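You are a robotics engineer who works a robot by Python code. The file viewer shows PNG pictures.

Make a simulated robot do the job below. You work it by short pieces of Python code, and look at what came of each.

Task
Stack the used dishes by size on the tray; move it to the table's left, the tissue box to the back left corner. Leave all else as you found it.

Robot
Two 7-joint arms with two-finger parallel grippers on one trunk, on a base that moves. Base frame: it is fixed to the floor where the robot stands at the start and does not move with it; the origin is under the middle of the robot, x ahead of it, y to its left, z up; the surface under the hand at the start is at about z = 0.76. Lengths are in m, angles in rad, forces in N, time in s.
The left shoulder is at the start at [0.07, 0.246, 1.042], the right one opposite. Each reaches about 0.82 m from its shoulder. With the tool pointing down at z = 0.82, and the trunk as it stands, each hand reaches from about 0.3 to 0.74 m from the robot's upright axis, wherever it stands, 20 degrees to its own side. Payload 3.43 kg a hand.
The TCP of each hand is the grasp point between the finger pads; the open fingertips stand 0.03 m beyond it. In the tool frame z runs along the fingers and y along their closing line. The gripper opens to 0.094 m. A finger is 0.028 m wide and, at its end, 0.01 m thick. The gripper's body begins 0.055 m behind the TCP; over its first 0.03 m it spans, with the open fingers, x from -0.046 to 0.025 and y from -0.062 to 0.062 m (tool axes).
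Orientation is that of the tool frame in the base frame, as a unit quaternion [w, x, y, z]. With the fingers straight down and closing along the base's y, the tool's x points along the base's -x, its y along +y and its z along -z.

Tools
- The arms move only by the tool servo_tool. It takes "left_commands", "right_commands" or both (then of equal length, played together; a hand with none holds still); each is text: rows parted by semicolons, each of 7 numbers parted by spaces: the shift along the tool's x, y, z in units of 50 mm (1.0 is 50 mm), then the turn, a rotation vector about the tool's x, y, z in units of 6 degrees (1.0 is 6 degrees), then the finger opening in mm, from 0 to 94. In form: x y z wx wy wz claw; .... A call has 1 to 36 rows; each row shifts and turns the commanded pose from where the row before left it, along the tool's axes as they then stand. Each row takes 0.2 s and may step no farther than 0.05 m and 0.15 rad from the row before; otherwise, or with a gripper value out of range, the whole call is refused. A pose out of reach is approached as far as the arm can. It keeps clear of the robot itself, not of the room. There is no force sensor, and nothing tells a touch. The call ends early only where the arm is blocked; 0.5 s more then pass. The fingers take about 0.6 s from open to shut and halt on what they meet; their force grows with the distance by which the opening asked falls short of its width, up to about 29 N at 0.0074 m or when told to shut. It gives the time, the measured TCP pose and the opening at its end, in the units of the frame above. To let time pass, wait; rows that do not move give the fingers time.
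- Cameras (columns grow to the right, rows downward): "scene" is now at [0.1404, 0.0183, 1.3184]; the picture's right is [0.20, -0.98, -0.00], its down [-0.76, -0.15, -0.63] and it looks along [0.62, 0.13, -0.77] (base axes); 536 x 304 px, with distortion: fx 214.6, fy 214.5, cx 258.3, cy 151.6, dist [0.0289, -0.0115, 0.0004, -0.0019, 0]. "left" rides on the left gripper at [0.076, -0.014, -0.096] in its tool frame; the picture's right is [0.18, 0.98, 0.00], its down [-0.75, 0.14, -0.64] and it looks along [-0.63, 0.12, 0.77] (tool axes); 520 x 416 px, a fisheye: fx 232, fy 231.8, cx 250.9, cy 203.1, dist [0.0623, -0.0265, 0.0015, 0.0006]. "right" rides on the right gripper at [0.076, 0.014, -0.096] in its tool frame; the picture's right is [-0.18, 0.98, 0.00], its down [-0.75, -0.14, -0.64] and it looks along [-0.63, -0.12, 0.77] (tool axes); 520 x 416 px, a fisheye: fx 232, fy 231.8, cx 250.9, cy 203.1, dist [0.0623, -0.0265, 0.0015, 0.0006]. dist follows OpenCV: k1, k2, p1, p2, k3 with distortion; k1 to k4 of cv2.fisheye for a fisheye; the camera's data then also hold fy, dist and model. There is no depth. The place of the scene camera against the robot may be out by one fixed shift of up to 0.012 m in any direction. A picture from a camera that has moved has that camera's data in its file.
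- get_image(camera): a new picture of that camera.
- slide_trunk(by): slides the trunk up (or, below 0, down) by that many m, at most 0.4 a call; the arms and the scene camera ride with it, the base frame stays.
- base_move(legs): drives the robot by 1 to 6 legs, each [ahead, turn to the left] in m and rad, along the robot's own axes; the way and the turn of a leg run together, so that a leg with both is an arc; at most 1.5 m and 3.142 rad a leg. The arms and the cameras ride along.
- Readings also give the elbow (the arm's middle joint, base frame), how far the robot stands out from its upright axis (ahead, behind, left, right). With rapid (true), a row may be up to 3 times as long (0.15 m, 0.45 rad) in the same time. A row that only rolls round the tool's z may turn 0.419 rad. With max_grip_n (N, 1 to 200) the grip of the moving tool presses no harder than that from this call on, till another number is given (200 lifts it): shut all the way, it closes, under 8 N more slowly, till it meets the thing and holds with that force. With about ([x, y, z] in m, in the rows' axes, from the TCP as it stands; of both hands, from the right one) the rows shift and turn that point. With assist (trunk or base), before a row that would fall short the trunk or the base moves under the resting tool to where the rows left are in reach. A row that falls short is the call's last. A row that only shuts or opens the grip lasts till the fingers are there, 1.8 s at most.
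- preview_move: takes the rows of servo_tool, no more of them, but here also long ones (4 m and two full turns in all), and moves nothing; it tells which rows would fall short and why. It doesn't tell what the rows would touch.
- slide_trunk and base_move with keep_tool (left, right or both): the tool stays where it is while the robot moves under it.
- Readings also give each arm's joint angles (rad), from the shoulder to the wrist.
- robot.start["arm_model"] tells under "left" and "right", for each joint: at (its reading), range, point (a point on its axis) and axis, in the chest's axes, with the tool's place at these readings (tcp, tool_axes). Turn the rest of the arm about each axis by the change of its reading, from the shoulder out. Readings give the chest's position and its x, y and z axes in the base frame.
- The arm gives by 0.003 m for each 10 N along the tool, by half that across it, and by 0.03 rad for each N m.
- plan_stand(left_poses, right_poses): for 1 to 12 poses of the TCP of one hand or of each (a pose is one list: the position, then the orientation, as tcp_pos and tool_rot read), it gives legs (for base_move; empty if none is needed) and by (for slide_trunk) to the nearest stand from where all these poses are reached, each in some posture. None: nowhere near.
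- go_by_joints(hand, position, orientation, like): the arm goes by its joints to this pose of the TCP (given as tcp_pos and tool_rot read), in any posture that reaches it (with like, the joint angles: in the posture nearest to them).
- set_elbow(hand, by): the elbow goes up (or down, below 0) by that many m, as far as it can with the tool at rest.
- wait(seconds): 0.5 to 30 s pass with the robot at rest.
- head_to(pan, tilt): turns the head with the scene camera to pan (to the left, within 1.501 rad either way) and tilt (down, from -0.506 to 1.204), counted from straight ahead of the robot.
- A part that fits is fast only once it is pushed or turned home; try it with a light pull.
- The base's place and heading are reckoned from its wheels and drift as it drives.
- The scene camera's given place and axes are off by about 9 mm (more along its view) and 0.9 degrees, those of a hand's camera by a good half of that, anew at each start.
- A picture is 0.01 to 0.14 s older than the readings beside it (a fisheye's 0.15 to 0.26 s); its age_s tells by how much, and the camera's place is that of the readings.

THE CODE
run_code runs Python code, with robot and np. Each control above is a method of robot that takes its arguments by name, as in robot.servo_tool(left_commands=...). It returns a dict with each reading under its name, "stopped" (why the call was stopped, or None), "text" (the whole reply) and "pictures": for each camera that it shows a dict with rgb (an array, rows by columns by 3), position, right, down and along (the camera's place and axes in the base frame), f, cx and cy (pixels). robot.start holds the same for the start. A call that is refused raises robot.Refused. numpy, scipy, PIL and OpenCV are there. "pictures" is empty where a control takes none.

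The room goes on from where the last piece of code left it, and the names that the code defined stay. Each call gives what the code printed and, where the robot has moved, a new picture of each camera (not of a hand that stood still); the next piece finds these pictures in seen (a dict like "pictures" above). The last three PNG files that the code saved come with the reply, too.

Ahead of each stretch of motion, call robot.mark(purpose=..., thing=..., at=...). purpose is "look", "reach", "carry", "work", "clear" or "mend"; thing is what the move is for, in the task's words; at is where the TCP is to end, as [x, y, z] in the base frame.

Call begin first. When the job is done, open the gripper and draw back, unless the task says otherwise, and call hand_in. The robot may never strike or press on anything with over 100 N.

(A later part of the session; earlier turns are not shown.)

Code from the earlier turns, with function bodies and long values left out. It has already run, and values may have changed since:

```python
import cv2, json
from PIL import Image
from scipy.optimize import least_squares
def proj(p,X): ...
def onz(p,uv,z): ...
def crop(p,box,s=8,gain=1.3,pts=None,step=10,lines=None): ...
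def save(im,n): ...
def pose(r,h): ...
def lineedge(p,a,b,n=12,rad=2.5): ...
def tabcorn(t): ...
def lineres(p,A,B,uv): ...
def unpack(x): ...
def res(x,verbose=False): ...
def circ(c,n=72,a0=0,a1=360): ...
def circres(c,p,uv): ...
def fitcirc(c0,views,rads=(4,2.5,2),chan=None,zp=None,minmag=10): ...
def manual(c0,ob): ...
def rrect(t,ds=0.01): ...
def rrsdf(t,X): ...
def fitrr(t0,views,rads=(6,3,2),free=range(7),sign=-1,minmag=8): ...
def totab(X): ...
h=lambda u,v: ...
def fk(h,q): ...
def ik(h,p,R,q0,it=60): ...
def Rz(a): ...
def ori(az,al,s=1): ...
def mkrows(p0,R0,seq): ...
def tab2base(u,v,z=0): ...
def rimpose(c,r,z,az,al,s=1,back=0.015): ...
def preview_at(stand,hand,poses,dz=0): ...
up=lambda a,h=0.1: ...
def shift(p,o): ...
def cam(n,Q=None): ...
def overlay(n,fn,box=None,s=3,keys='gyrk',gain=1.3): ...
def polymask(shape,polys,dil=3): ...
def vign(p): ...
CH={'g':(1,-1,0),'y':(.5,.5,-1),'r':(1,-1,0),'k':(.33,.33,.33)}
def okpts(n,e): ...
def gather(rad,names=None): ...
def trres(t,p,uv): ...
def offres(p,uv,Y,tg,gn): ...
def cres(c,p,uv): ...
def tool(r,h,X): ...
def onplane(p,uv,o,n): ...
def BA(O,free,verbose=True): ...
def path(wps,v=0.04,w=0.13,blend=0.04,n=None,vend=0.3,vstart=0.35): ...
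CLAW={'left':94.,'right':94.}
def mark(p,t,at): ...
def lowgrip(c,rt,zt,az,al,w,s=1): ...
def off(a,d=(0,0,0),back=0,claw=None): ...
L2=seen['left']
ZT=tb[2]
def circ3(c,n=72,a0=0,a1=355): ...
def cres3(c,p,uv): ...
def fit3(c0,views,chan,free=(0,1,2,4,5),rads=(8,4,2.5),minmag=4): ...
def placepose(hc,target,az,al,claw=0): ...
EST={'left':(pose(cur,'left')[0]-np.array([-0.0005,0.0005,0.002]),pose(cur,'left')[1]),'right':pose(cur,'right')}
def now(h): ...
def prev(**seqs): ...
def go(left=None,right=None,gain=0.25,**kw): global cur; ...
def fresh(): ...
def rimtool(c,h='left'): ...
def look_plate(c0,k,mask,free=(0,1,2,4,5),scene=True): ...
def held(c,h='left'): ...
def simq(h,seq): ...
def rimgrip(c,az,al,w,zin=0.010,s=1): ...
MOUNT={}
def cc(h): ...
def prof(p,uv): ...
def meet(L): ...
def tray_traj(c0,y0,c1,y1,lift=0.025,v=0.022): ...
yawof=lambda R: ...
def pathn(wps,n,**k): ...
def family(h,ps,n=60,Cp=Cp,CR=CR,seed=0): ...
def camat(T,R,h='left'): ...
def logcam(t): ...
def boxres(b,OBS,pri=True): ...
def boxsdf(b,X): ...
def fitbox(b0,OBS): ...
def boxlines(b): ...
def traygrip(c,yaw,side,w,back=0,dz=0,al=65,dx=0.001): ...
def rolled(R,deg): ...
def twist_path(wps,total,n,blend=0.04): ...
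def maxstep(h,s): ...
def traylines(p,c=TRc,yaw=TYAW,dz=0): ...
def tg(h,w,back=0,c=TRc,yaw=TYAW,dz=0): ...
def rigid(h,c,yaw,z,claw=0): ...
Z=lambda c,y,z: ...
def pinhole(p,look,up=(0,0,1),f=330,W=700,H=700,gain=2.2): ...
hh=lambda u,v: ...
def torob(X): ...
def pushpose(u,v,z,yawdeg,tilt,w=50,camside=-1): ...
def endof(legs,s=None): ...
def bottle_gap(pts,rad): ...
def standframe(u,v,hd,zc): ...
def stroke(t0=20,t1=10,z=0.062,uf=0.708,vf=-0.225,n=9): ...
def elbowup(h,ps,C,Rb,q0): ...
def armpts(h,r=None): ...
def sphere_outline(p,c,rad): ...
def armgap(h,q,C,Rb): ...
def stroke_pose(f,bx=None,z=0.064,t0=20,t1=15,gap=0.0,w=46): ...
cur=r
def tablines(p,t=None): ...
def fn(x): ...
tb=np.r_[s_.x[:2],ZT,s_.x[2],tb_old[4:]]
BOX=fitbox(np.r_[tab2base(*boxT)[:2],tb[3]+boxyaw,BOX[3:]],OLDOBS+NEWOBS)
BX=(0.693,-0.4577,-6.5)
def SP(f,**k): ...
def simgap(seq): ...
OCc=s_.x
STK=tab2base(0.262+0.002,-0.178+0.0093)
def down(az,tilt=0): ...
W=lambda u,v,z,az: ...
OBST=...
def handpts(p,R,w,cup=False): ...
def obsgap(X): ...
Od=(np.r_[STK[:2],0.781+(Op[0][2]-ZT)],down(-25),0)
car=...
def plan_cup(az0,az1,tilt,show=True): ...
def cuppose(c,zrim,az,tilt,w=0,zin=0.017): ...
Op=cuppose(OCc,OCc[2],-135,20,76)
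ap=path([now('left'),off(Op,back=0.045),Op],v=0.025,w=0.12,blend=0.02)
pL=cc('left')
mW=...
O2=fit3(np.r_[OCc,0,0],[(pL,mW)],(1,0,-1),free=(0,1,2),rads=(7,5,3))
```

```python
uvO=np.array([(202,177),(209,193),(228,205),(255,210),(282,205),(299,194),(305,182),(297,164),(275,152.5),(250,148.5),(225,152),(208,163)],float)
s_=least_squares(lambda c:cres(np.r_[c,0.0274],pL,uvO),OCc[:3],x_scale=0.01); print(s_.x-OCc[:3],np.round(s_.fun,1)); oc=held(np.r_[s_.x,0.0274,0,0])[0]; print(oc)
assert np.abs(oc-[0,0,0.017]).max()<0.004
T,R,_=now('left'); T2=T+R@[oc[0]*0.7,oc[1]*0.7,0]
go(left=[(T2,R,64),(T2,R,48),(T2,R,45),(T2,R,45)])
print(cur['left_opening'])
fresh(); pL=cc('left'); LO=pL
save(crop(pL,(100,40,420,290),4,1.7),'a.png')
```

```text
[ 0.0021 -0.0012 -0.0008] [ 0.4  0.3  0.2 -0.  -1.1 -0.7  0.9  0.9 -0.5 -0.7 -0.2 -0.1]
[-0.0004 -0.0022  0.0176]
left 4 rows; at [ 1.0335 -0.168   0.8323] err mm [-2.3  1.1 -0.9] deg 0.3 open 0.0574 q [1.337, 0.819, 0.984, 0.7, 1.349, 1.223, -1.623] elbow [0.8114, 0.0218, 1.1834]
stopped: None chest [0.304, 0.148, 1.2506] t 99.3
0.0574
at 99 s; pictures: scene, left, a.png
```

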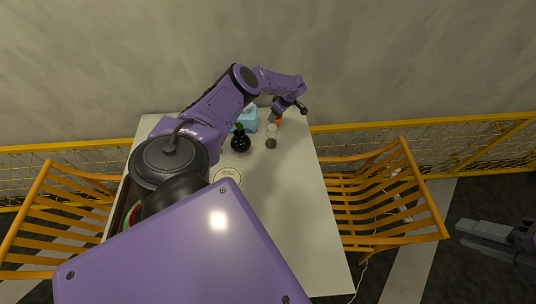

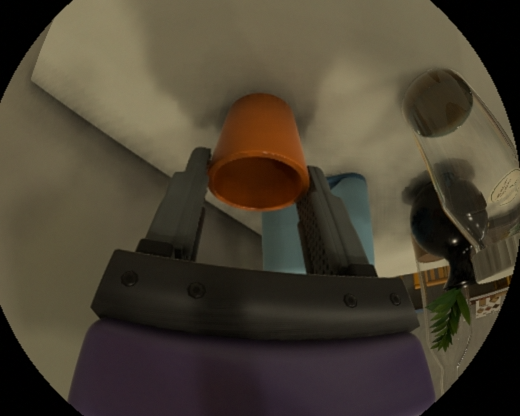

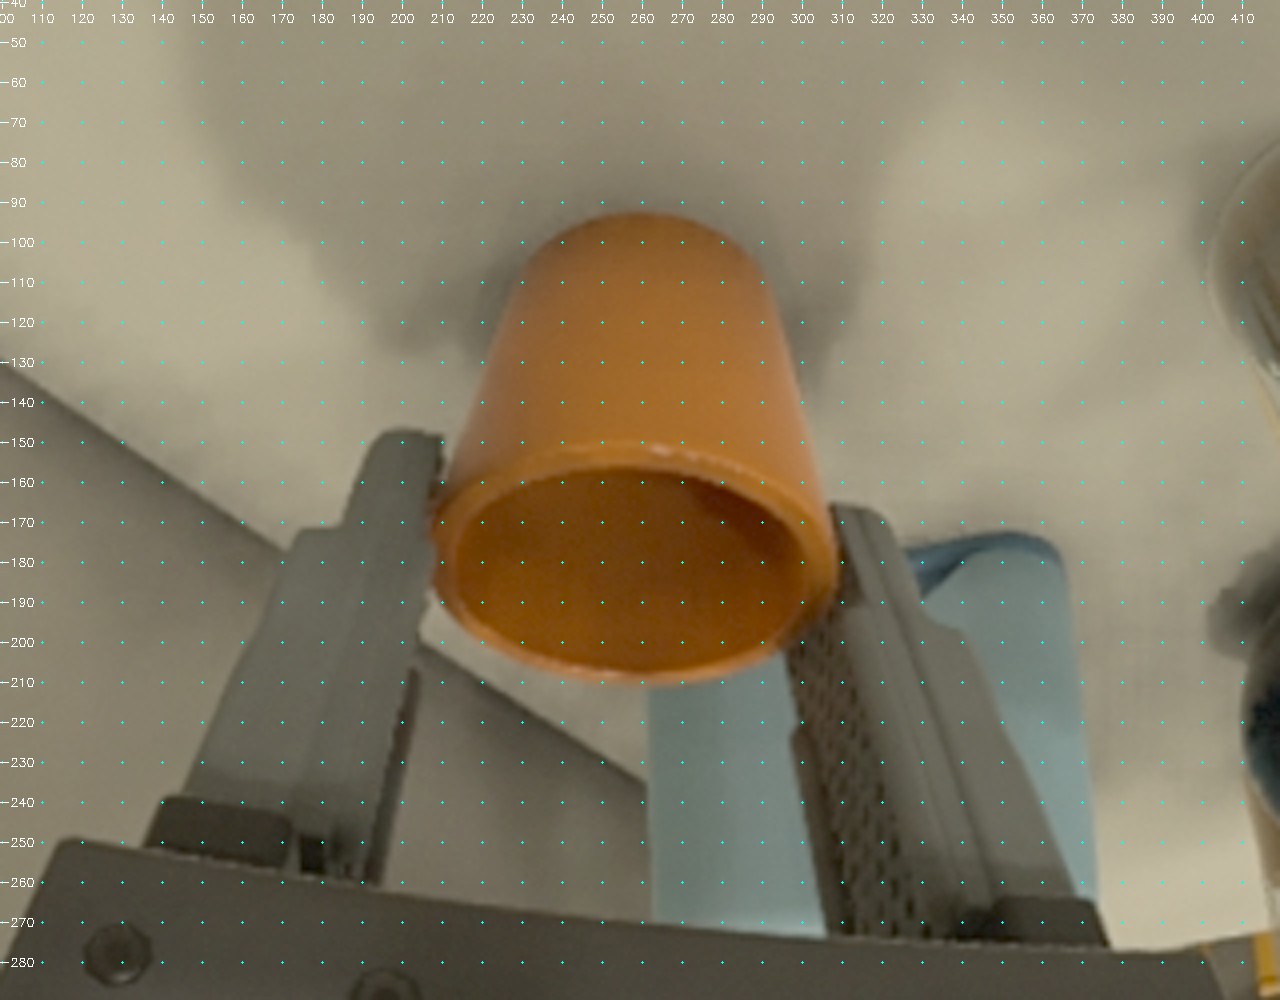

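```python
import inspect
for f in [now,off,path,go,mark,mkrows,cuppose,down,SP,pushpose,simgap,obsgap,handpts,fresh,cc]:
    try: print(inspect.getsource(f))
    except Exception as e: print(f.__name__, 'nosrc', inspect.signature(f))
print(CLAW, EST['left'], OCc, STK)
```

```text
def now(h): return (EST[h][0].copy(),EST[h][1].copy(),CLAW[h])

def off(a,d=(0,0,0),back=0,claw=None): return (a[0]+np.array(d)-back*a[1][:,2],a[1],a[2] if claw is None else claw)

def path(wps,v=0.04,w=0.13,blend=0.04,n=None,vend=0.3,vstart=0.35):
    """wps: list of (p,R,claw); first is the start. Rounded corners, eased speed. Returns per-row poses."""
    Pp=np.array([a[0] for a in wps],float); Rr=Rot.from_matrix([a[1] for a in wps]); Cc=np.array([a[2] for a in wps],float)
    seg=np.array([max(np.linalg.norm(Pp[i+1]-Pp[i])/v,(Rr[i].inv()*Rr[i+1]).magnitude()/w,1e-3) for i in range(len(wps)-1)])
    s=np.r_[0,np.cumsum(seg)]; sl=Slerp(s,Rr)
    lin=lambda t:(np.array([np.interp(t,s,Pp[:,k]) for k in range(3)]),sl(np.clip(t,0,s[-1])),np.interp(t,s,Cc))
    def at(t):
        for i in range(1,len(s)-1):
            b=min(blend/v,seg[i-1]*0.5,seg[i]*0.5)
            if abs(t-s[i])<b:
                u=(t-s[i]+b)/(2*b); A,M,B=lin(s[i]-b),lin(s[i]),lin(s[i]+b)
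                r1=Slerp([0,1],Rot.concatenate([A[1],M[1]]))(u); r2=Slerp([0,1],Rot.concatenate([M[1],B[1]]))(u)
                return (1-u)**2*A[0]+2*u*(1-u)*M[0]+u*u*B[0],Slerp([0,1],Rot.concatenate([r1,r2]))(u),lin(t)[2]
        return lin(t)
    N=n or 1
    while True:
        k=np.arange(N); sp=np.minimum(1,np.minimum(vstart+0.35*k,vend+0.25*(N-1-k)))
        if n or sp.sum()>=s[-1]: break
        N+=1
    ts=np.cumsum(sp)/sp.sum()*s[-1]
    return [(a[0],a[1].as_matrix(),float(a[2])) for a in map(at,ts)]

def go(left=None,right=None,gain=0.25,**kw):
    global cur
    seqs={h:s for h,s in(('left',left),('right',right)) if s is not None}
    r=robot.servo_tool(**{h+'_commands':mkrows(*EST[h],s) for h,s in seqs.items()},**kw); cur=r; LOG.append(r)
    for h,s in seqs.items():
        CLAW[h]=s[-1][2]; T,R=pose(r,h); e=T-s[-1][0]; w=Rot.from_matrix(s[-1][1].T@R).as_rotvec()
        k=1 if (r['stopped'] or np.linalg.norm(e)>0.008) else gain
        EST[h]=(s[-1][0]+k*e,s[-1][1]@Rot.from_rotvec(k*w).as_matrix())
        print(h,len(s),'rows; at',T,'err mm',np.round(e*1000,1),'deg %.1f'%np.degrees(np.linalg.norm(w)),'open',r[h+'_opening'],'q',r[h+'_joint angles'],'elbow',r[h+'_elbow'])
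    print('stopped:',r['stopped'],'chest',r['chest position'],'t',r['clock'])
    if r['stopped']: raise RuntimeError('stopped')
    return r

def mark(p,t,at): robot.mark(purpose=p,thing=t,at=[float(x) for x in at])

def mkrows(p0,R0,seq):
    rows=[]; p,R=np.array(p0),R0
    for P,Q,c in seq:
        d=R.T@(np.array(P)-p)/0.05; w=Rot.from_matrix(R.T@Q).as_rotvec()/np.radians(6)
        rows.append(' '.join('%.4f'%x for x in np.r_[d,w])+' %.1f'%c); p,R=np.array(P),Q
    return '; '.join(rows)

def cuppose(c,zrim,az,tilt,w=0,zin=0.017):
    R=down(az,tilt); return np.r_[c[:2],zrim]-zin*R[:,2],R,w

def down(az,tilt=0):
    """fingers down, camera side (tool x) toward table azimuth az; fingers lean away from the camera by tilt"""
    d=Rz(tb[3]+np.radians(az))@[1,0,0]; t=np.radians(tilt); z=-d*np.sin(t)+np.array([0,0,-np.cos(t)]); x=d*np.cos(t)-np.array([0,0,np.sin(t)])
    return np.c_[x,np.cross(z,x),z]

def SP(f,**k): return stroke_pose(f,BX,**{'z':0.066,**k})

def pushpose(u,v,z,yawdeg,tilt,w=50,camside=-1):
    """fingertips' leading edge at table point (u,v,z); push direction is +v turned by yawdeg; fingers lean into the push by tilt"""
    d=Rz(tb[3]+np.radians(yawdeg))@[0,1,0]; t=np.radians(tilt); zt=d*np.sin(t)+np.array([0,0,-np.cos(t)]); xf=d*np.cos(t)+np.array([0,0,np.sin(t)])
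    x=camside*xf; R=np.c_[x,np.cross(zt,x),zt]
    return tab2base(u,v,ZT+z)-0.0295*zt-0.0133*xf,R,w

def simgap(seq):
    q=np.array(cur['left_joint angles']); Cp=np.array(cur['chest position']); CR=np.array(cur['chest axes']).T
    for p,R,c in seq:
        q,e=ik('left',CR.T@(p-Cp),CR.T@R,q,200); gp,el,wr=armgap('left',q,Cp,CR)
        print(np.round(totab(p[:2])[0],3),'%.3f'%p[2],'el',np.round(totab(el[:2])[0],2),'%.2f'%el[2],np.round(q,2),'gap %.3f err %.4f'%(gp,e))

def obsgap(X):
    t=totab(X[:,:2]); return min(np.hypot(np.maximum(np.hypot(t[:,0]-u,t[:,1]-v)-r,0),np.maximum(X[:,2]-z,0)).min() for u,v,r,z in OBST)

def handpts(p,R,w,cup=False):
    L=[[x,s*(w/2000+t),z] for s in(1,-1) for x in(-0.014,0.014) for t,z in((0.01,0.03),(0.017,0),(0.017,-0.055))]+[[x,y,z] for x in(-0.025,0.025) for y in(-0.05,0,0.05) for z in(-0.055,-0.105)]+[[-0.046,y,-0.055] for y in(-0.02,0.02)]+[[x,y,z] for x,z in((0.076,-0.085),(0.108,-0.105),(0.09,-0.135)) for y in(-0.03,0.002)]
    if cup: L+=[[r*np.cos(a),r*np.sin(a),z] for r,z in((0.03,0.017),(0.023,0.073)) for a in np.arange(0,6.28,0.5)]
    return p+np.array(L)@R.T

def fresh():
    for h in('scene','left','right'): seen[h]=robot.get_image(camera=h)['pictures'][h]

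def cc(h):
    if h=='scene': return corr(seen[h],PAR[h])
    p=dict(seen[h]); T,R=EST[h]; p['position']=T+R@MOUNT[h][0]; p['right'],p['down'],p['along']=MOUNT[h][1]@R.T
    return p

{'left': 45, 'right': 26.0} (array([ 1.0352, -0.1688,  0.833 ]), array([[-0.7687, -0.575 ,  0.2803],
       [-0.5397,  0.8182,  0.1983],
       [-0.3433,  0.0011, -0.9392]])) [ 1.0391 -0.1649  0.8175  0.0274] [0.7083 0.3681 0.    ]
at 99 s; pictures: none, as the robot has not moved
```

```python
print(OBST, tb, ZT)
a0=now('left'); print(totab(a0[0][:2]), totab(OCc[:2]), totab(STK[:2]))
Od=cuppose(STK,0.781+OCc[2]-ZT,-5,20,45)
def cw(u,v,z,f): return cuppose(tab2base(u,v),z,-135+130*f,20,45)
wps=[a0,cw(0.675,-0.645,0.975,0),cw(0.49,-0.62,0.972,.25),cw(0.38,-0.45,0.90,.55),cw(0.30,-0.24,0.905,.92),off(Od,(0,0,0.052))]
seqC=path(wps,v=0.04,blend=0.05)
print(len(seqC))
print(robot.preview_move(left_commands=mkrows(*EST['left'],seqC))['text'])
print([round(obsgap(handpts(p,R,57,True)),3) for p,R,w in seqC])
print([round(boxsdf(BOX,handpts(p,R,57,True)).min(),3) for p,R,w in seqC])
simgap(seqC)
fresh()
save(Image.fromarray(seen['scene']['rgb']).resize((1072,608),Image.LANCZOS),'a.png'); save(Image.fromarray(seen['left']['rgb']).resize((1040,832),Image.LANCZOS),'b.png')
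```

```text
[(0.552, -0.363, 0.034, 0.95), (0.552, -0.363, 0.016, 1.035), (0.546, -0.476, 0.045, 0.88), (0.565, -0.46, 0.04, 0.94), (0.558, -0.607, 0.029, 0.885)] [ 0.4771  0.5796  0.762  -0.1724  0.7925  0.7944] 0.7620269377752891
[[ 0.6782 -0.6416]] [[ 0.6814 -0.637 ]] [[ 0.264  -0.1687]]
25
every row is in reach
[np.float64(0.033), np.float64(0.046), np.float64(0.053), np.float64(0.067), np.float64(0.071), np.float64(0.049), np.float64(0.03), np.float64(0.028), np.float64(0.028), np.float64(0.033), np.float64(0.056), np.float64(0.05), np.float64(0.057), np.float64(0.063), np.float64(0.08), np.float64(0.081), np.float64(0.067), np.float64(0.073), np.float64(0.061), np.float64(0.072), np.float64(0.096), np.float64(0.128), np.float64(0.161), np.float64(0.184), np.float64(0.198)]
[np.float64(0.046), np.float64(0.049), np.float64(0.054), np.float64(0.071), np.float64(0.09), np.float64(0.099), np.float64(0.103), np.float64(0.116), np.float64(0.135), np.float64(0.151), np.float64(0.163), np.float64(0.176), np.float64(0.19), np.float64(0.209), np.float64(0.218), np.float64(0.215), np.float64(0.22), np.float64(0.226), np.float64(0.234), np.float64(0.245), np.float64(0.266), np.float64(0.287), np.float64(0.309), np.float64(0.327), np.float64(0.337)]
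[ 0.678 -0.642] 0.847 el [ 0.43 -0.48] 1.20 [ 1.39  0.85  0.97  0.76  1.33  1.25 -1.62] gap 0.167 err 0.0000
[ 0.676 -0.644] 0.874 el [ 0.43 -0.47] 1.22 [ 1.49  0.91  0.94  0.87  1.27  1.3  -1.6 ] gap 0.173 err 0.0000
[ 0.674 -0.645] 0.914 el [ 0.44 -0.46] 1.24 [ 1.62  0.97  0.9   0.98  1.21  1.39 -1.61] gap 0.184 err 0.0001
[ 0.672 -0.647] 0.952 el [ 0.44 -0.44] 1.26 [ 1.74  1.01  0.87  1.06  1.16  1.48 -1.63] gap 0.198 err 0.0000
[ 0.658 -0.647] 0.979 el [ 0.44 -0.43] 1.28 [ 1.84  1.05  0.84  1.16  1.1   1.57 -1.59] gap 0.208 err 0.0000
[ 0.63  -0.644] 0.990 el [ 0.44 -0.42] 1.28 [ 1.92  1.1   0.82  1.3   1.05  1.66 -1.47] gap 0.212 err 0.0000
[ 0.591 -0.639] 0.990 el [ 0.44 -0.4 ] 1.29 [ 1.96  1.14  0.81  1.45  1.    1.73 -1.29] gap 0.210 err 0.0000
[ 0.552 -0.634] 0.989 el [ 0.44 -0.39] 1.28 [ 1.99  1.18  0.8   1.59  0.97  1.8  -1.11] gap 0.209 err 0.0000
[ 0.514 -0.627] 0.987 el [ 0.44 -0.38] 1.28 [ 2.01  1.22  0.81  1.71  0.96  1.86 -0.93] gap 0.206 err 0.0000
[ 0.484 -0.609] 0.981 el [ 0.44 -0.36] 1.28 [ 2.02  1.29  0.8   1.83  0.94  1.89 -0.77] gap 0.196 err 0.0000
[ 0.462 -0.582] 0.970 el [ 0.44 -0.33] 1.26 [ 2.02  1.4   0.78  1.93  0.89  1.92 -0.64] gap 0.180 err 0.0000
[ 0.442 -0.55 ] 0.956 el [ 0.43 -0.3 ] 1.25 [ 2.03  1.53  0.76  2.03  0.83  1.94 -0.53] gap 0.161 err 0.0000
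[ 0.422 -0.519] 0.943 el [ 0.41 -0.26] 1.23 [ 2.02  1.67  0.75  2.12  0.75  1.97 -0.44] gap 0.147 err 0.0000
[ 0.403 -0.487] 0.930 el [ 0.39 -0.23] 1.21 [ 1.98  1.83  0.74  2.19  0.67  1.99 -0.37] gap 0.138 err 0.0000
[ 0.385 -0.455] 0.921 el [ 0.36 -0.2 ] 1.20 [ 1.93  1.99  0.77  2.26  0.6   2.01 -0.32] gap 0.134 err 0.0000
[ 0.371 -0.423] 0.917 el [ 0.32 -0.17] 1.19 [ 1.87  2.15  0.81  2.32  0.55  2.02 -0.3 ] gap 0.121 err 0.0000
[ 0.359 -0.391] 0.917 el [ 0.28 -0.14] 1.19 [ 1.8   2.31  0.87  2.36  0.53  2.02 -0.29] gap 0.107 err 0.0000
[ 0.348 -0.358] 0.918 el [ 0.23 -0.13] 1.20 [ 1.75  2.47  0.91  2.39  0.52  2.01 -0.29] gap 0.099 err 0.0000
[ 0.336 -0.325] 0.919 el [ 0.23 -0.12] 1.26 [ 1.45  2.49  1.03  2.4   0.8   1.69 -0.09] gap 0.102 err 0.0001
[ 0.324 -0.293] 0.920 el [ 0.23 -0.13] 1.33 [1.16 2.51 1.11 2.4  1.05 1.37 0.05] gap 0.113 err 0.0002
[ 0.312 -0.26 ] 0.920 el [ 0.24 -0.15] 1.38 [0.89 2.52 1.14 2.37 1.31 1.06 0.11] gap 0.134 err 0.0002
[ 0.298 -0.226] 0.917 el [ 0.25 -0.18] 1.41 [0.71 2.51 1.09 2.33 1.53 0.82 0.09] gap 0.161 err 0.0002
[ 0.284 -0.199] 0.911 el [ 0.25 -0.18] 1.41 [0.67 2.5  1.01 2.28 1.66 0.72 0.03] gap 0.187 err 0.0001
[ 0.275 -0.18 ] 0.907 el [ 0.25 -0.17] 1.41 [ 0.71  2.52  0.93  2.24  1.69  0.7  -0.02] gap 0.207 err 0.0000
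[ 0.27  -0.169] 0.904 el [ 0.24 -0.17] 1.41 [ 0.73  2.53  0.9   2.21  1.71  0.69 -0.05] gap 0.218 err 0.0000
Traceback (most recent call last):
  File "code76", line 14, in <module>
    save(Image.fromarray(seen['scene']['rgb']).resize((1072,608),Image.LANCZOS),'a.png'); save(Image.fromarray(seen['left']['rgb']).resize((1040,832),Image.LANCZOS),'b.png')
    ~~~~^^^^^^^^^^^^^^^^^^^^^^^^^^^^^^^^^^^^^^^^^^^^^^^^^^^^^^^^^^^^^^^^^^^^^^^^^^^^^^^^
  File "code3", line 17, in save
    def save(im,n): Image.fromarray(im).save(n)
                    ~~~~~~~~~~~~~~~^^^^
TypeError: a bytes-like object is required, not 'Image'
at 99 s; pictures: scene
```

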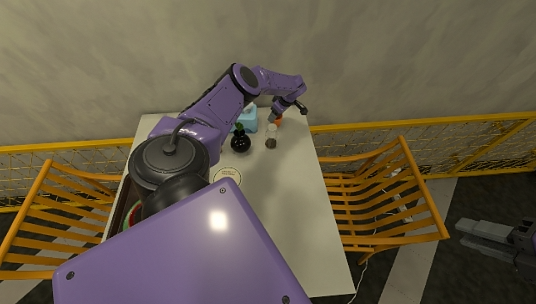

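```python
mark('carry','used orange cup onto the stack of dishes on the tray',Od[0])
r=go(left=seqC)
```

```text
left 25 rows; at [0.7127 0.3662 0.9038] err mm [-1.2 -0.4 -0.6] deg 0.2 open 0.0574 q [0.78, 2.56, 0.878, 2.218, 1.632, 0.74, -0.033] elbow [0.6739, 0.3799, 1.3995]
stopped: None chest [0.3043, 0.1479, 1.2513] t 104.9
at 105 s; pictures: scene, left
```

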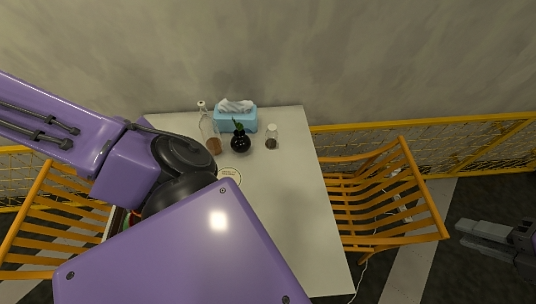

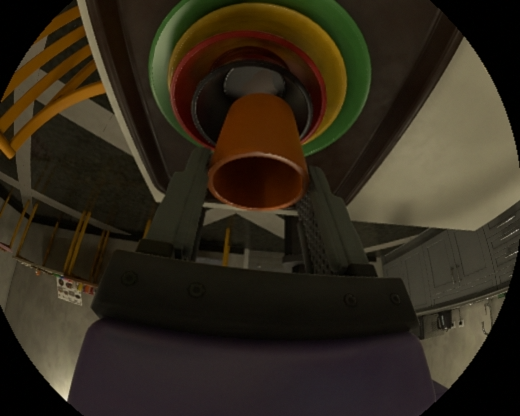

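```python
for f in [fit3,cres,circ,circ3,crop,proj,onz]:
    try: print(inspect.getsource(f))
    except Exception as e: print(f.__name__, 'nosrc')
print(CH.keys() if hasattr(CH,'keys') else CH)
fresh(); LH=cc('left')
T,R=EST['left']; cupc=T+R@np.array([0,0,0.0176]); print(cupc, totab(cupc[:2]))
save(crop(LH,(140,0,380,230),4,1.8,lines=[circ(np.r_[STK[:2],0.82],0.0446) if True else None]),'a.png')
```

```text
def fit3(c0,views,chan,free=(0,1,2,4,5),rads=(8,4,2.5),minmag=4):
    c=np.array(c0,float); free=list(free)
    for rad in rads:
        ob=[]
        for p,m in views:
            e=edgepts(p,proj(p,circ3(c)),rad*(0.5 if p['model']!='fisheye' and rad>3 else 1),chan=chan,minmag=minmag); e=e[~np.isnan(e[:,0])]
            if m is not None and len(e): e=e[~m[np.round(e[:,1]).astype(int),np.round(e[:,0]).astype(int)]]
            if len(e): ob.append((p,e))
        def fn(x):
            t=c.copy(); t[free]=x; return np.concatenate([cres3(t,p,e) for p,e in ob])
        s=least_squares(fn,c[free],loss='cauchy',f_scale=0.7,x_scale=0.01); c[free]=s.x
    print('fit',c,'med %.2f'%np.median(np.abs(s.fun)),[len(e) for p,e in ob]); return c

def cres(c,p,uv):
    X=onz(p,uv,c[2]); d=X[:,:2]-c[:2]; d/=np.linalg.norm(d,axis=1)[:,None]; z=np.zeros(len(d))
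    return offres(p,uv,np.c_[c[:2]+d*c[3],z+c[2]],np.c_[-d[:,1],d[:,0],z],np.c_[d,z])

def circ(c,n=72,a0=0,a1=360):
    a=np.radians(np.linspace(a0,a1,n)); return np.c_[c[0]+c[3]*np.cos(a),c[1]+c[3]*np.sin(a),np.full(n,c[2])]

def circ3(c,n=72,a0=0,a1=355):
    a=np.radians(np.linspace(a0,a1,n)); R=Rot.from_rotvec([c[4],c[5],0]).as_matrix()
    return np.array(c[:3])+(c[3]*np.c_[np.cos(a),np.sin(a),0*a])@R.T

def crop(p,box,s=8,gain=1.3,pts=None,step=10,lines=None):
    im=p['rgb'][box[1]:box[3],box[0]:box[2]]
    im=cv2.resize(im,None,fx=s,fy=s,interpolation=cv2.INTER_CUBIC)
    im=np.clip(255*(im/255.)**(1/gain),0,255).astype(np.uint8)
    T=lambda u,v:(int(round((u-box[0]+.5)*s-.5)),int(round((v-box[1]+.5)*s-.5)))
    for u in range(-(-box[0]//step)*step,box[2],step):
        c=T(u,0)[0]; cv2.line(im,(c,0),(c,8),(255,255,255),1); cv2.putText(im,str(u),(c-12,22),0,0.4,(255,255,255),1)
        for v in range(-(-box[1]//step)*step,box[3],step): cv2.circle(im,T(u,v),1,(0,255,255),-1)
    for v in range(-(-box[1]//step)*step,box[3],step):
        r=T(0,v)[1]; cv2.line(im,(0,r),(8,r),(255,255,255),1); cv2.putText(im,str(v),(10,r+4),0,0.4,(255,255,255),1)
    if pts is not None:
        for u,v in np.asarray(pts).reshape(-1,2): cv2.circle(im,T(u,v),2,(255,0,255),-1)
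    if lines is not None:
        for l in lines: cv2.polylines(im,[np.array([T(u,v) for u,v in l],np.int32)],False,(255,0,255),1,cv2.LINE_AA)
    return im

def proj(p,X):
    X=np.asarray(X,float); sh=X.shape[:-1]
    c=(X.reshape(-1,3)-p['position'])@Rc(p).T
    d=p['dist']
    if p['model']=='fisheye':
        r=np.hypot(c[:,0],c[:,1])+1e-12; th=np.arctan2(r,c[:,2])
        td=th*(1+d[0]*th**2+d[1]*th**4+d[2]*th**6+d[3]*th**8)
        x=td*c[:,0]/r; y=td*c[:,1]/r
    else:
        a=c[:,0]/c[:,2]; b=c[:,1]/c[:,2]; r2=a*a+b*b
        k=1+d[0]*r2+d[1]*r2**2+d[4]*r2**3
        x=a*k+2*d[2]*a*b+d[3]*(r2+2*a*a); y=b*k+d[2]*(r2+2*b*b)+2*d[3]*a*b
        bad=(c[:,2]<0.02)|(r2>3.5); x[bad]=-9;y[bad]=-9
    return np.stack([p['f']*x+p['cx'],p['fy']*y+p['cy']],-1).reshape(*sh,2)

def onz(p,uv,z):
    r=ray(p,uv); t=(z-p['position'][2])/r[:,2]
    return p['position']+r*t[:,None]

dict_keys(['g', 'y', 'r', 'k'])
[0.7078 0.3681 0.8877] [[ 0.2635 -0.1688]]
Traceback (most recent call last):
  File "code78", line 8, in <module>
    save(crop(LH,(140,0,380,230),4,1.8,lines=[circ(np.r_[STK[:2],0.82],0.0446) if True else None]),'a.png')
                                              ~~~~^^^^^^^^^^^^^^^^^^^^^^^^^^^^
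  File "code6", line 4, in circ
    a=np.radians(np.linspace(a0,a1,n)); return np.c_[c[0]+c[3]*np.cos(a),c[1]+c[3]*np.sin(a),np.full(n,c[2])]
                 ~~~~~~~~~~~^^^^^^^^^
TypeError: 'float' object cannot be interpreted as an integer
at 105 s; pictures: none, as the robot has not moved
```

```python
L=[proj(LH,circ([STK[0],STK[1],0.82,0.0446])),proj(LH,circ([STK[0],STK[1],0.781,0.027])),proj(LH,circ([*cupc,0.029])),proj(LH,circ([cupc[0],cupc[1],cupc[2]-0.055,0.022]))]
save(crop(LH,(140,0,380,230),4,1.8,lines=L),'a.png'); save(crop(LH,(140,0,380,230),4,2.0),'b.png'); save(crop(LO,(140,0,380,230),4,2.0),'c.png')
```

```text
at 105 s; pictures: a.png, b.png, c.png
```

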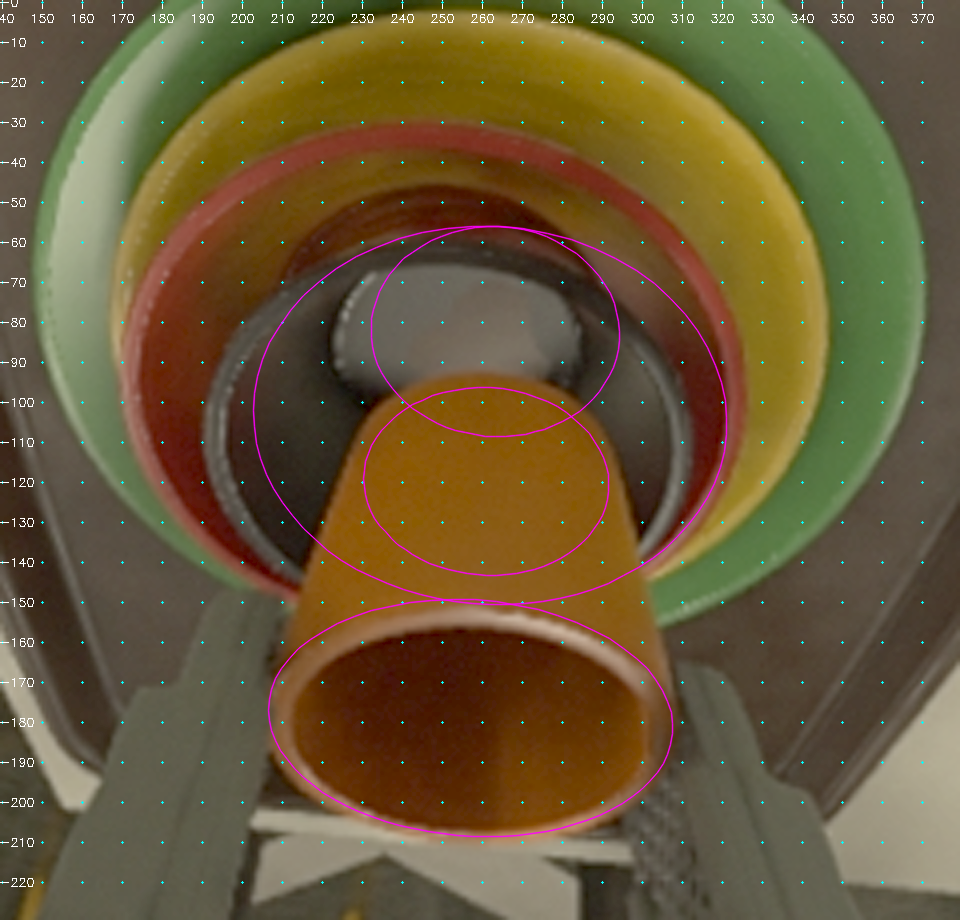

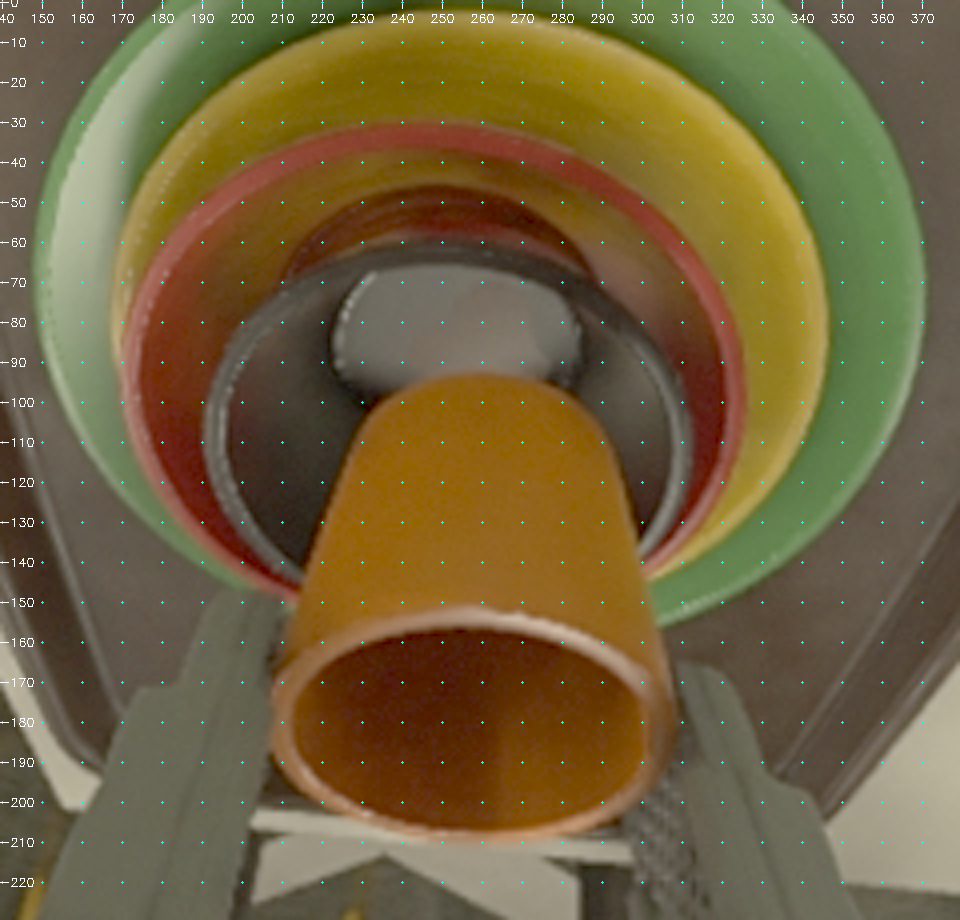

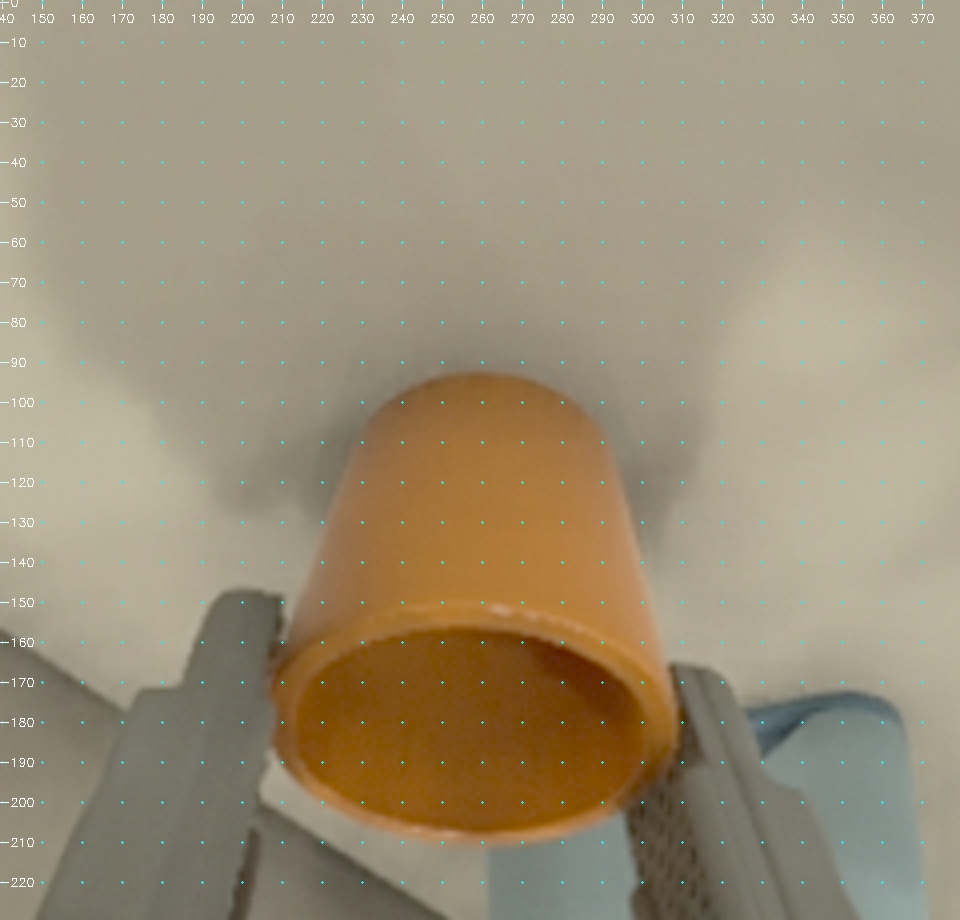

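```python
uv=np.array([(190.3,108),(193,94),(200,81),(210,70.5),(230,61.5),(250,59),(270,62),(290,71.5),(305,88),(312.5,112),(308.5,129),(301,141),(194,125),(200,135),(211,146)],float)
for fr in ([0,1,2],[0,1,3]):
    c=np.array([STK[0],STK[1],0.82,0.0446])
    def fn(x):
        t=c.copy(); t[fr]=x; return cres(t,LH,uv)
    s=least_squares(fn,c[fr],x_scale=0.01); c[fr]=s.x; print(c,totab(c[:2]),np.round(s.fun,1))
KB=c.copy()
uvf=np.array([(223,85),(226,76),(232,68),(225,93),(231,98),(284.5,85),(283,93),(281,76)],float)
c=np.array([KB[0],KB[1],0.781,0.027]); fr=[0,1]
s=least_squares(lambda x:cres(np.r_[x,c[2:]],LH,uvf),c[:2],x_scale=0.01); print(s.x,totab(s.x),np.round(s.fun,1))
uvr=np.array([(169.5,97),(173,77),(185,56),(205,39),(225,31.5),(245,30),(265,32),(290,43),(310,60),(322,82),(326,100),(322,118),(310,136),(175,118),(190,137),(205,148)],float)
c=np.array([KB[0],KB[1],0.82,0.056]); s=least_squares(lambda x:cres(np.r_[x[:2],0.817,x[2]],LH,uvr),c[[0,1,3]],x_scale=0.01); print('red',s.x,totab(s.x[:2]),np.round(s.fun,1))
print(held if not callable(held) else '')
```

```text
[0.7063 0.3762 0.8244 0.0446] [[ 0.2607 -0.1611]] [-0.6 -1.1 -0.7  0.4  0.4  0.5  0.6  0.5 -0.6 -0.6 -0.5  0.5  0.   0.5  1.3]
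[0.7028 0.3768 0.82   0.0461] [[ 0.2571 -0.1611]] [-0.6 -1.1 -0.7  0.4  0.4  0.6  0.6  0.5 -0.6 -0.6 -0.5  0.5  0.   0.5  1.3]
[0.703  0.3762] [[ 0.2574 -0.1617]] [-0.6 -0.9 -0.4 -1.8 -5.1 -2.2 -3.5 -2. ]
red [0.7099 0.38   0.0581] [[ 0.2636 -0.1567]] [-0.1 -1.4 -1.3  0.4  1.   0.5  0.9 -0.1 -0.4 -0.9  0.4 -0.  -0.4  0.6  0.5  0.9]
at 105 s; pictures: none, as the robot has not moved
```

```python
KC=np.array([0.7047,0.3765])
Od=cuppose(KC,0.7828+OCc[2]-ZT,-5,20,45)
a0=now('left')
seq=path([a0,off(Od,(0,0,0.036)),Od],v=0.014,blend=0.008,vend=0.2,vstart=0.6)
print(len(seq),[np.round(s[0],4) for s in seq])
mark('carry','used orange cup into the black bowl on the stack',Od[0])
r=go(left=seq)
fresh(); LH2=cc('left')
T,R=EST['left']; cupc=T+R@np.array([0,0,0.0176]); print(cupc)
L=[proj(LH2,circ([KC[0],KC[1],0.822,0.0453])),proj(LH2,circ([*cupc,0.029]))]
save(crop(LH2,(140,20,380,250),4,1.8,lines=L),'a.png')
```

```text
6 [array([0.712 , 0.3707, 0.8974]), array([0.7104, 0.3748, 0.8857]), array([0.7103, 0.375 , 0.8727]), array([0.7103, 0.375 , 0.8631]), array([0.7103, 0.375 , 0.857 ]), array([0.7103, 0.375 , 0.8542])]
left 6 rows; at [0.7088 0.3738 0.8551] err mm [-1.5 -1.2  0.9] deg 0.3 open 0.0574 q [0.812, 2.344, 0.754, 2.101, 1.723, 0.541, 0.047] elbow [0.7231, 0.3733, 1.3658]
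stopped: None chest [0.3043, 0.148, 1.2514] t 106.5
[0.7041 0.3762 0.8379]
at 107 s; pictures: scene, left, a.png
```

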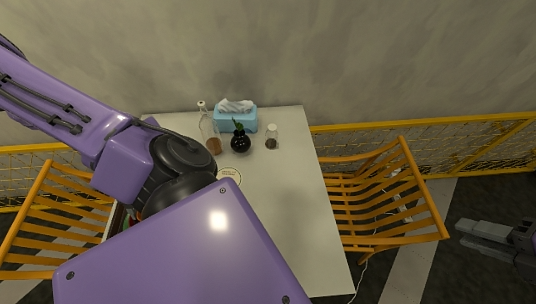

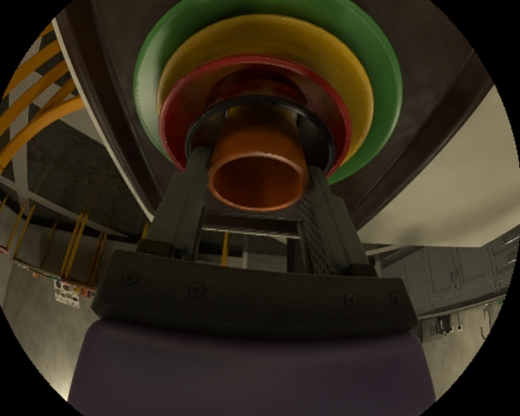

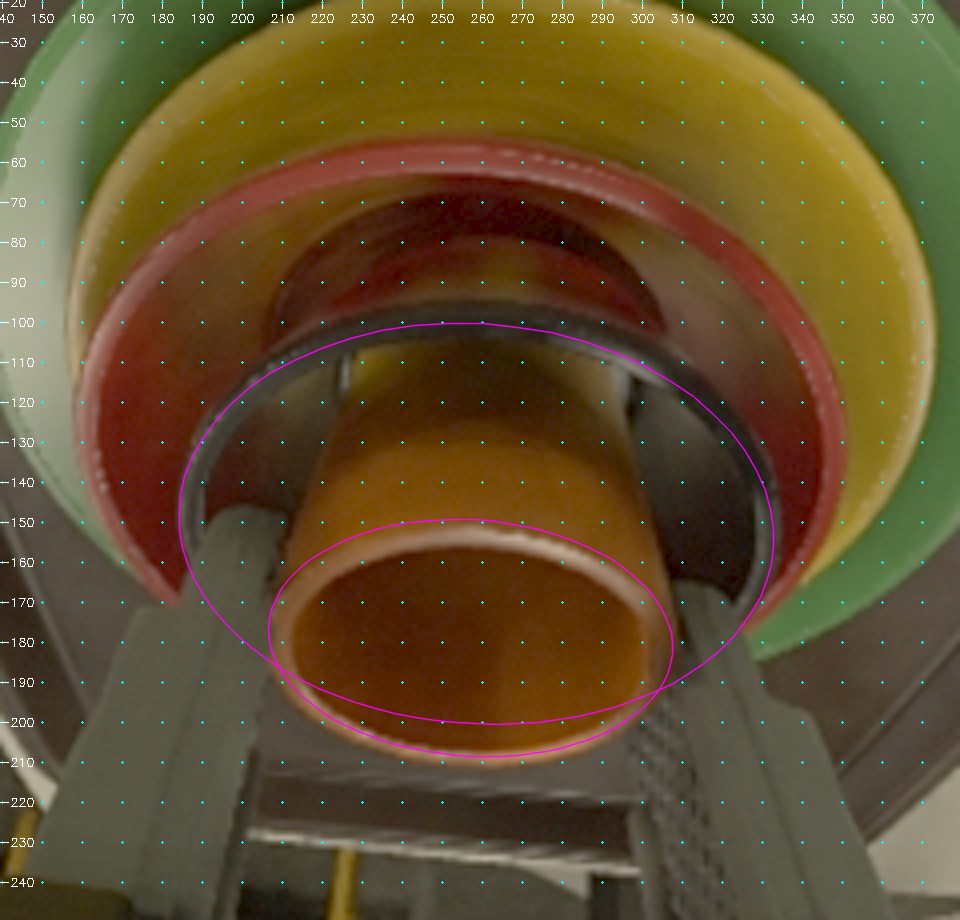

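```python
uv2=np.array([(185.8,150),(187,136),(195,122),(210,107),(230,97.5),(255,94),(280,96),(300,104),(320,120),(331,138),(333.3,154),(329,171)],float)
s=least_squares(lambda c:np.r_[cres(c,LH,uv),cres(c,LH2,uv2)],[*KC,0.822,0.045],x_scale=0.01); print(s.x,np.round(s.fun,1))
print(BOX,BX)
S_start=SP(0,gap=0.013); pre=off(S_start,back=0.07)
for a in (pre,S_start,SP(0.5),SP(1)): 
    print(totab(a[0][:2]),a[0][2],'x az',np.degrees(np.arctan2(a[1][1,0],a[1][0,0])-tb[3]),'z',a[1][:,2],a[2])
SC=cc('scene')
save(crop(SC,(170,80,320,190),6,1.3,lines=[proj(SC,l) for l in boxlines(BOX)]),'a.png')
```

```text
[0.6969 0.3772 0.8124 0.048 ] [ 0.8  0.3  0.6  1.4  1.2  1.1  0.9  0.6 -0.7 -0.7 -0.5  0.6  1.3  1.6  2.2 -1.9 -2.2 -2.8 -1.   0.2  0.5  1.4  0.6 -0.8 -1.1 -0.8  0.7]
[ 1.0812  0.0098 -0.2865  0.054   0.0986  0.0868  0.016  -0.001   0.0055] (0.693, -0.4577, -6.5)
[[ 0.6755 -0.6112]] 0.9169774856372556 x az -96.5 z [ 0.0964  0.3281 -0.9397] 46
[[ 0.6782 -0.5874]] 0.851199002182242 x az -96.5 z [ 0.0964  0.3281 -0.9397] 46
[[ 0.7007 -0.4062]] 0.852162200688955 x az -93.25 z [ 0.0683  0.2928 -0.9537] 46
[[ 0.712  -0.2375]] 0.8530794563509531 x az -90.0 z [ 0.0444  0.255  -0.9659] 46
at 107 s; pictures: a.png
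```

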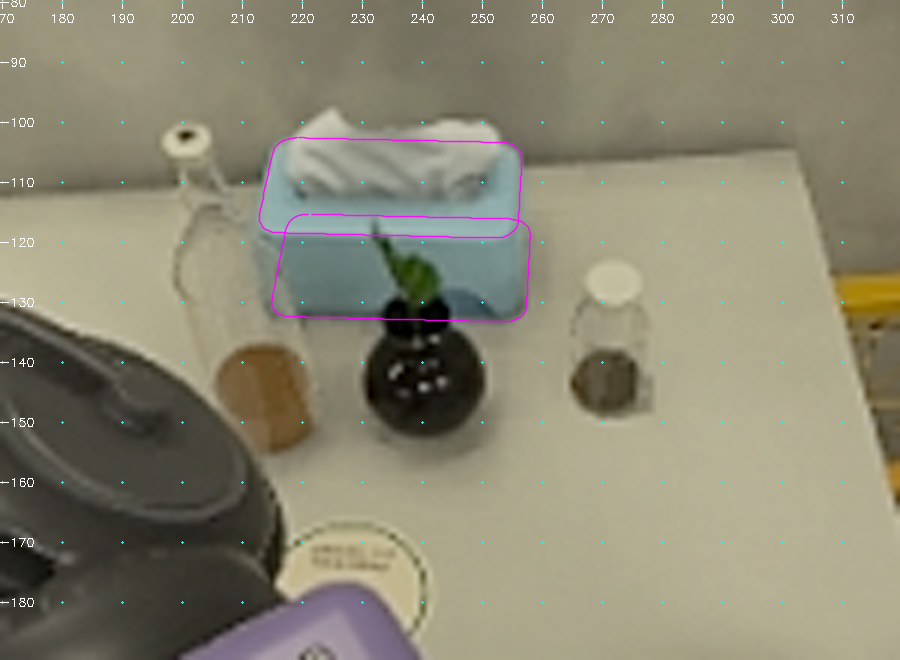

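```python
uvr2=np.array([(158,128),(161,110),(170,92),(190,72),(215,59),(250,53.5),(280,56),(310,70),(335,92),(347,113),(351,133),(347,152),(338,168),(161,145),(170,159)],float)
s=least_squares(lambda c:np.r_[cres(c,LH,uvr),cres(c,LH2,uvr2)],[*KC,0.817,0.058],x_scale=0.01); print('red',s.x,np.round(s.fun,1))
for nm,r0,z0 in (('g',0.098,0.785),('y',0.078,0.79),('r',0.058,0.817)):
    pass
def meas(p):
    q=dict(p); T,R=pose(cur,'left'); q['position']=T+R@MOUNT['left'][0]; q['right'],q['down'],q['along']=MOUNT['left'][1]@R.T; return q
LH2m=meas(LH2)
s=least_squares(lambda c:np.r_[cres(c,LH,uvr),cres(c,LH2m,uvr2)],[*KC,0.817,0.058],x_scale=0.01); print('red m',s.x,np.round(s.fun,1))
s=least_squares(lambda c:np.r_[cres(c,LH,uv),cres(c,LH2m,uv2)],[*KC,0.817,0.058],x_scale=0.01); print('blk m',s.x,np.round(s.fun,1))
for cam,u_ in((LH,uv),(LH2,uv2)):
    s=least_squares(lambda c:cres(np.r_[c,0.0453],cam,u_),[*KC,0.817],x_scale=0.01); print('blk',s.x,np.round(s.fun,1))
for cam,u_ in((LH,uvr),(LH2,uvr2)):
    s=least_squares(lambda c:cres(np.r_[c,0.058],cam,u_),[*KC,0.817],x_scale=0.01); print('red',s.x,np.round(s.fun,1))
save(crop(LH2,(160,80,360,240),5,2.4),'a.png')
```

```text
red [0.7008 0.3813 0.8044 0.0631] [ 0.8 -0.5 -0.5  0.9  1.3  0.7  0.9 -0.4 -0.9 -1.5 -0.2 -0.6 -0.7  1.5  1.2  1.4 -0.5 -1.8 -2.  -1.2  0.2  0.8  2.   0.3 -0.5 -0.4  0.3  0.3  0.9
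  0.5 -0.3]
red m [0.7047 0.3799 0.81   0.0604] [ 1.9  0.6  0.6  1.9  2.1  1.3  1.4 -0.1 -0.8 -1.6 -0.4 -0.7 -0.8  2.3  1.8  1.9 -1.3 -2.6 -2.8 -1.9 -0.4  0.3  1.7  0.  -0.5 -0.4  0.4  0.3  0.8
 -0.2 -1. ]
blk m [0.7023 0.376  0.8192 0.0455] [ 1.5  1.1  1.3  2.   1.6  1.4  1.1  0.6 -0.8 -0.8 -0.6  0.5  1.9  2.2  2.7 -3.1 -3.2 -3.6 -1.5 -0.   0.4  1.4  0.7 -0.6 -1.  -0.9  0.4]
blk [0.7046 0.3765 0.8223] [-0.6 -1.1 -0.7  0.4  0.4  0.6  0.6  0.5 -0.6 -0.6 -0.5  0.5  0.   0.5  1.3]
blk [0.7017 0.3761 0.8156] [ 0.4 -0.1 -1.3 -0.1  0.6  0.5  1.1  0.2 -1.  -1.1 -0.4  1.5]
red [0.7102 0.3799 0.8173] [-0.1 -1.5 -1.3  0.4  1.   0.5  0.9 -0.1 -0.4 -0.9  0.4 -0.  -0.4  0.6  0.5  0.9]
red [0.7094 0.3796 0.8127] [ 0.3 -1.  -1.3 -0.7  0.5  0.8  1.9 -0.1 -0.9 -0.9 -0.1 -0.1  0.7  1.2  0.3]
at 107 s; pictures: a.png
```

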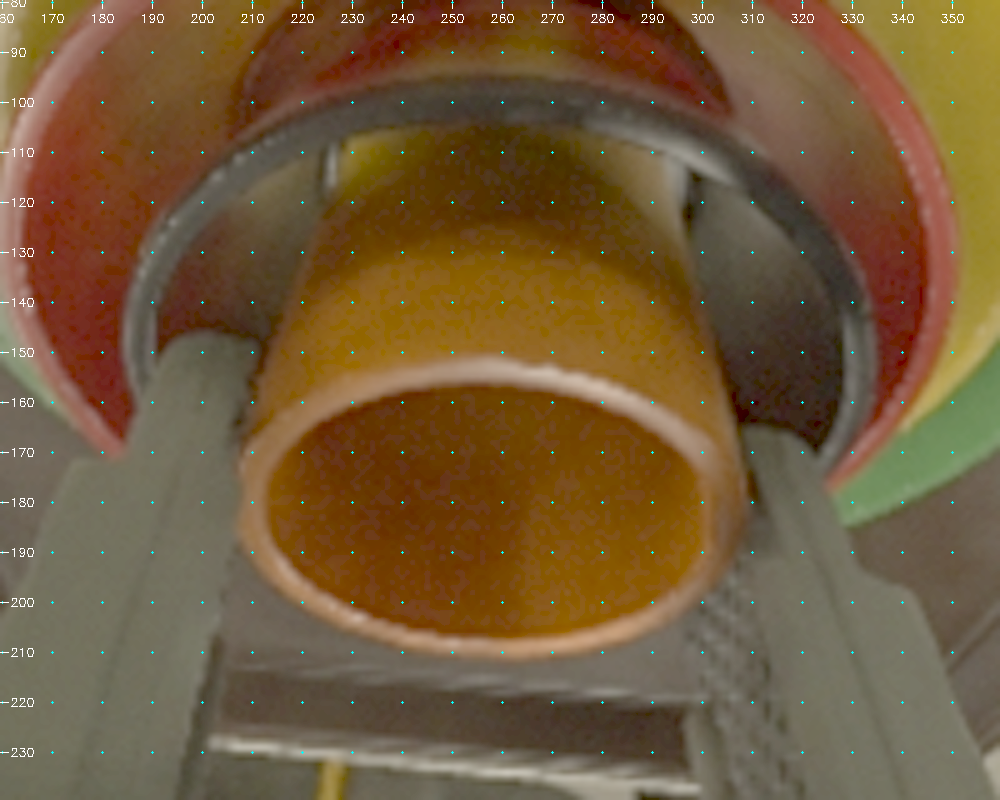

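```python
def fingermask():
    m=np.zeros((416,520),np.uint8)
    cv2.fillPoly(m,[np.array([(0,416),(0,240),(130,240),(170,168),(190,140),(208,140),(225,85),(295,85),(310,158),(325,160),(350,200),(380,250),(520,250),(520,416)],np.int32)],1); return m.astype(bool)
FM=fingermask()
for cam in (LH,LH2):
    print('view')
    g=fit3([0.707,0.372,0.785,0.096,0,0],[(cam,FM)],CH['g'],free=(0,1,3),rads=(14,8,4,2.5))
    y=fit3([0.707,0.373,0.79,0.076,0,0],[(cam,FM)],CH['y'],free=(0,1,3),rads=(14,8,4,2.5))
    rr=fit3([0.7098,0.3798,0.815,0.058,0,0],[(cam,FM)],CH['r'],free=(0,1,3),rads=(5,3,2.5))
    save(crop(cam,(110,0,430,240),3,1.8,lines=[proj(cam,circ3(c)) for c in (g,y,rr)]),'a.png' if cam is LH else 'b.png')
def sh(A,B,box):
    f=lambda p:cv2.GaussianBlur(cv2.cvtColor(p['rgb'],cv2.COLOR_RGB2GRAY).astype(np.float32),(0,0),0.8)[box[1]:box[3],box[0]:box[2]]
    W=np.eye(2,3,dtype=np.float32); cc_,W=cv2.findTransformECC(f(A),f(B),W,cv2.MOTION_TRANSLATION); return round(cc_,3),W[:,2]
print('near rim',sh(LH,LH2,(235,145,285,165)),'far rim',sh(LH,LH2,(240,198,280,212)),'body',sh(LH,LH2,(110,262,220,310)))
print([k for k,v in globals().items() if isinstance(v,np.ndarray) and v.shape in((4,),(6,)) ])
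```

```text
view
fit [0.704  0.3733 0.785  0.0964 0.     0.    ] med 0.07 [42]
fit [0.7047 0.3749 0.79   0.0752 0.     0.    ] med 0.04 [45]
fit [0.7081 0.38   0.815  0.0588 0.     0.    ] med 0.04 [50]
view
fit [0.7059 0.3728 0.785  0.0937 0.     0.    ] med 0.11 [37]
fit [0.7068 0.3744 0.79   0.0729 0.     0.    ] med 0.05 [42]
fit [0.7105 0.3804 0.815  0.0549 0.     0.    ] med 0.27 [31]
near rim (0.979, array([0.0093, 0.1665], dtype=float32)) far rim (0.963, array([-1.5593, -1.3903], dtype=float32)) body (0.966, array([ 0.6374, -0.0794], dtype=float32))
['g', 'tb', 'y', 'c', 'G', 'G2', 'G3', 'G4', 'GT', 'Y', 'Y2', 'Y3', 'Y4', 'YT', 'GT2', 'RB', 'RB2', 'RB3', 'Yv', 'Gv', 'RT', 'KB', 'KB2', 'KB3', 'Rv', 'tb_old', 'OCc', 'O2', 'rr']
at 107 s; pictures: a.png, b.png
```

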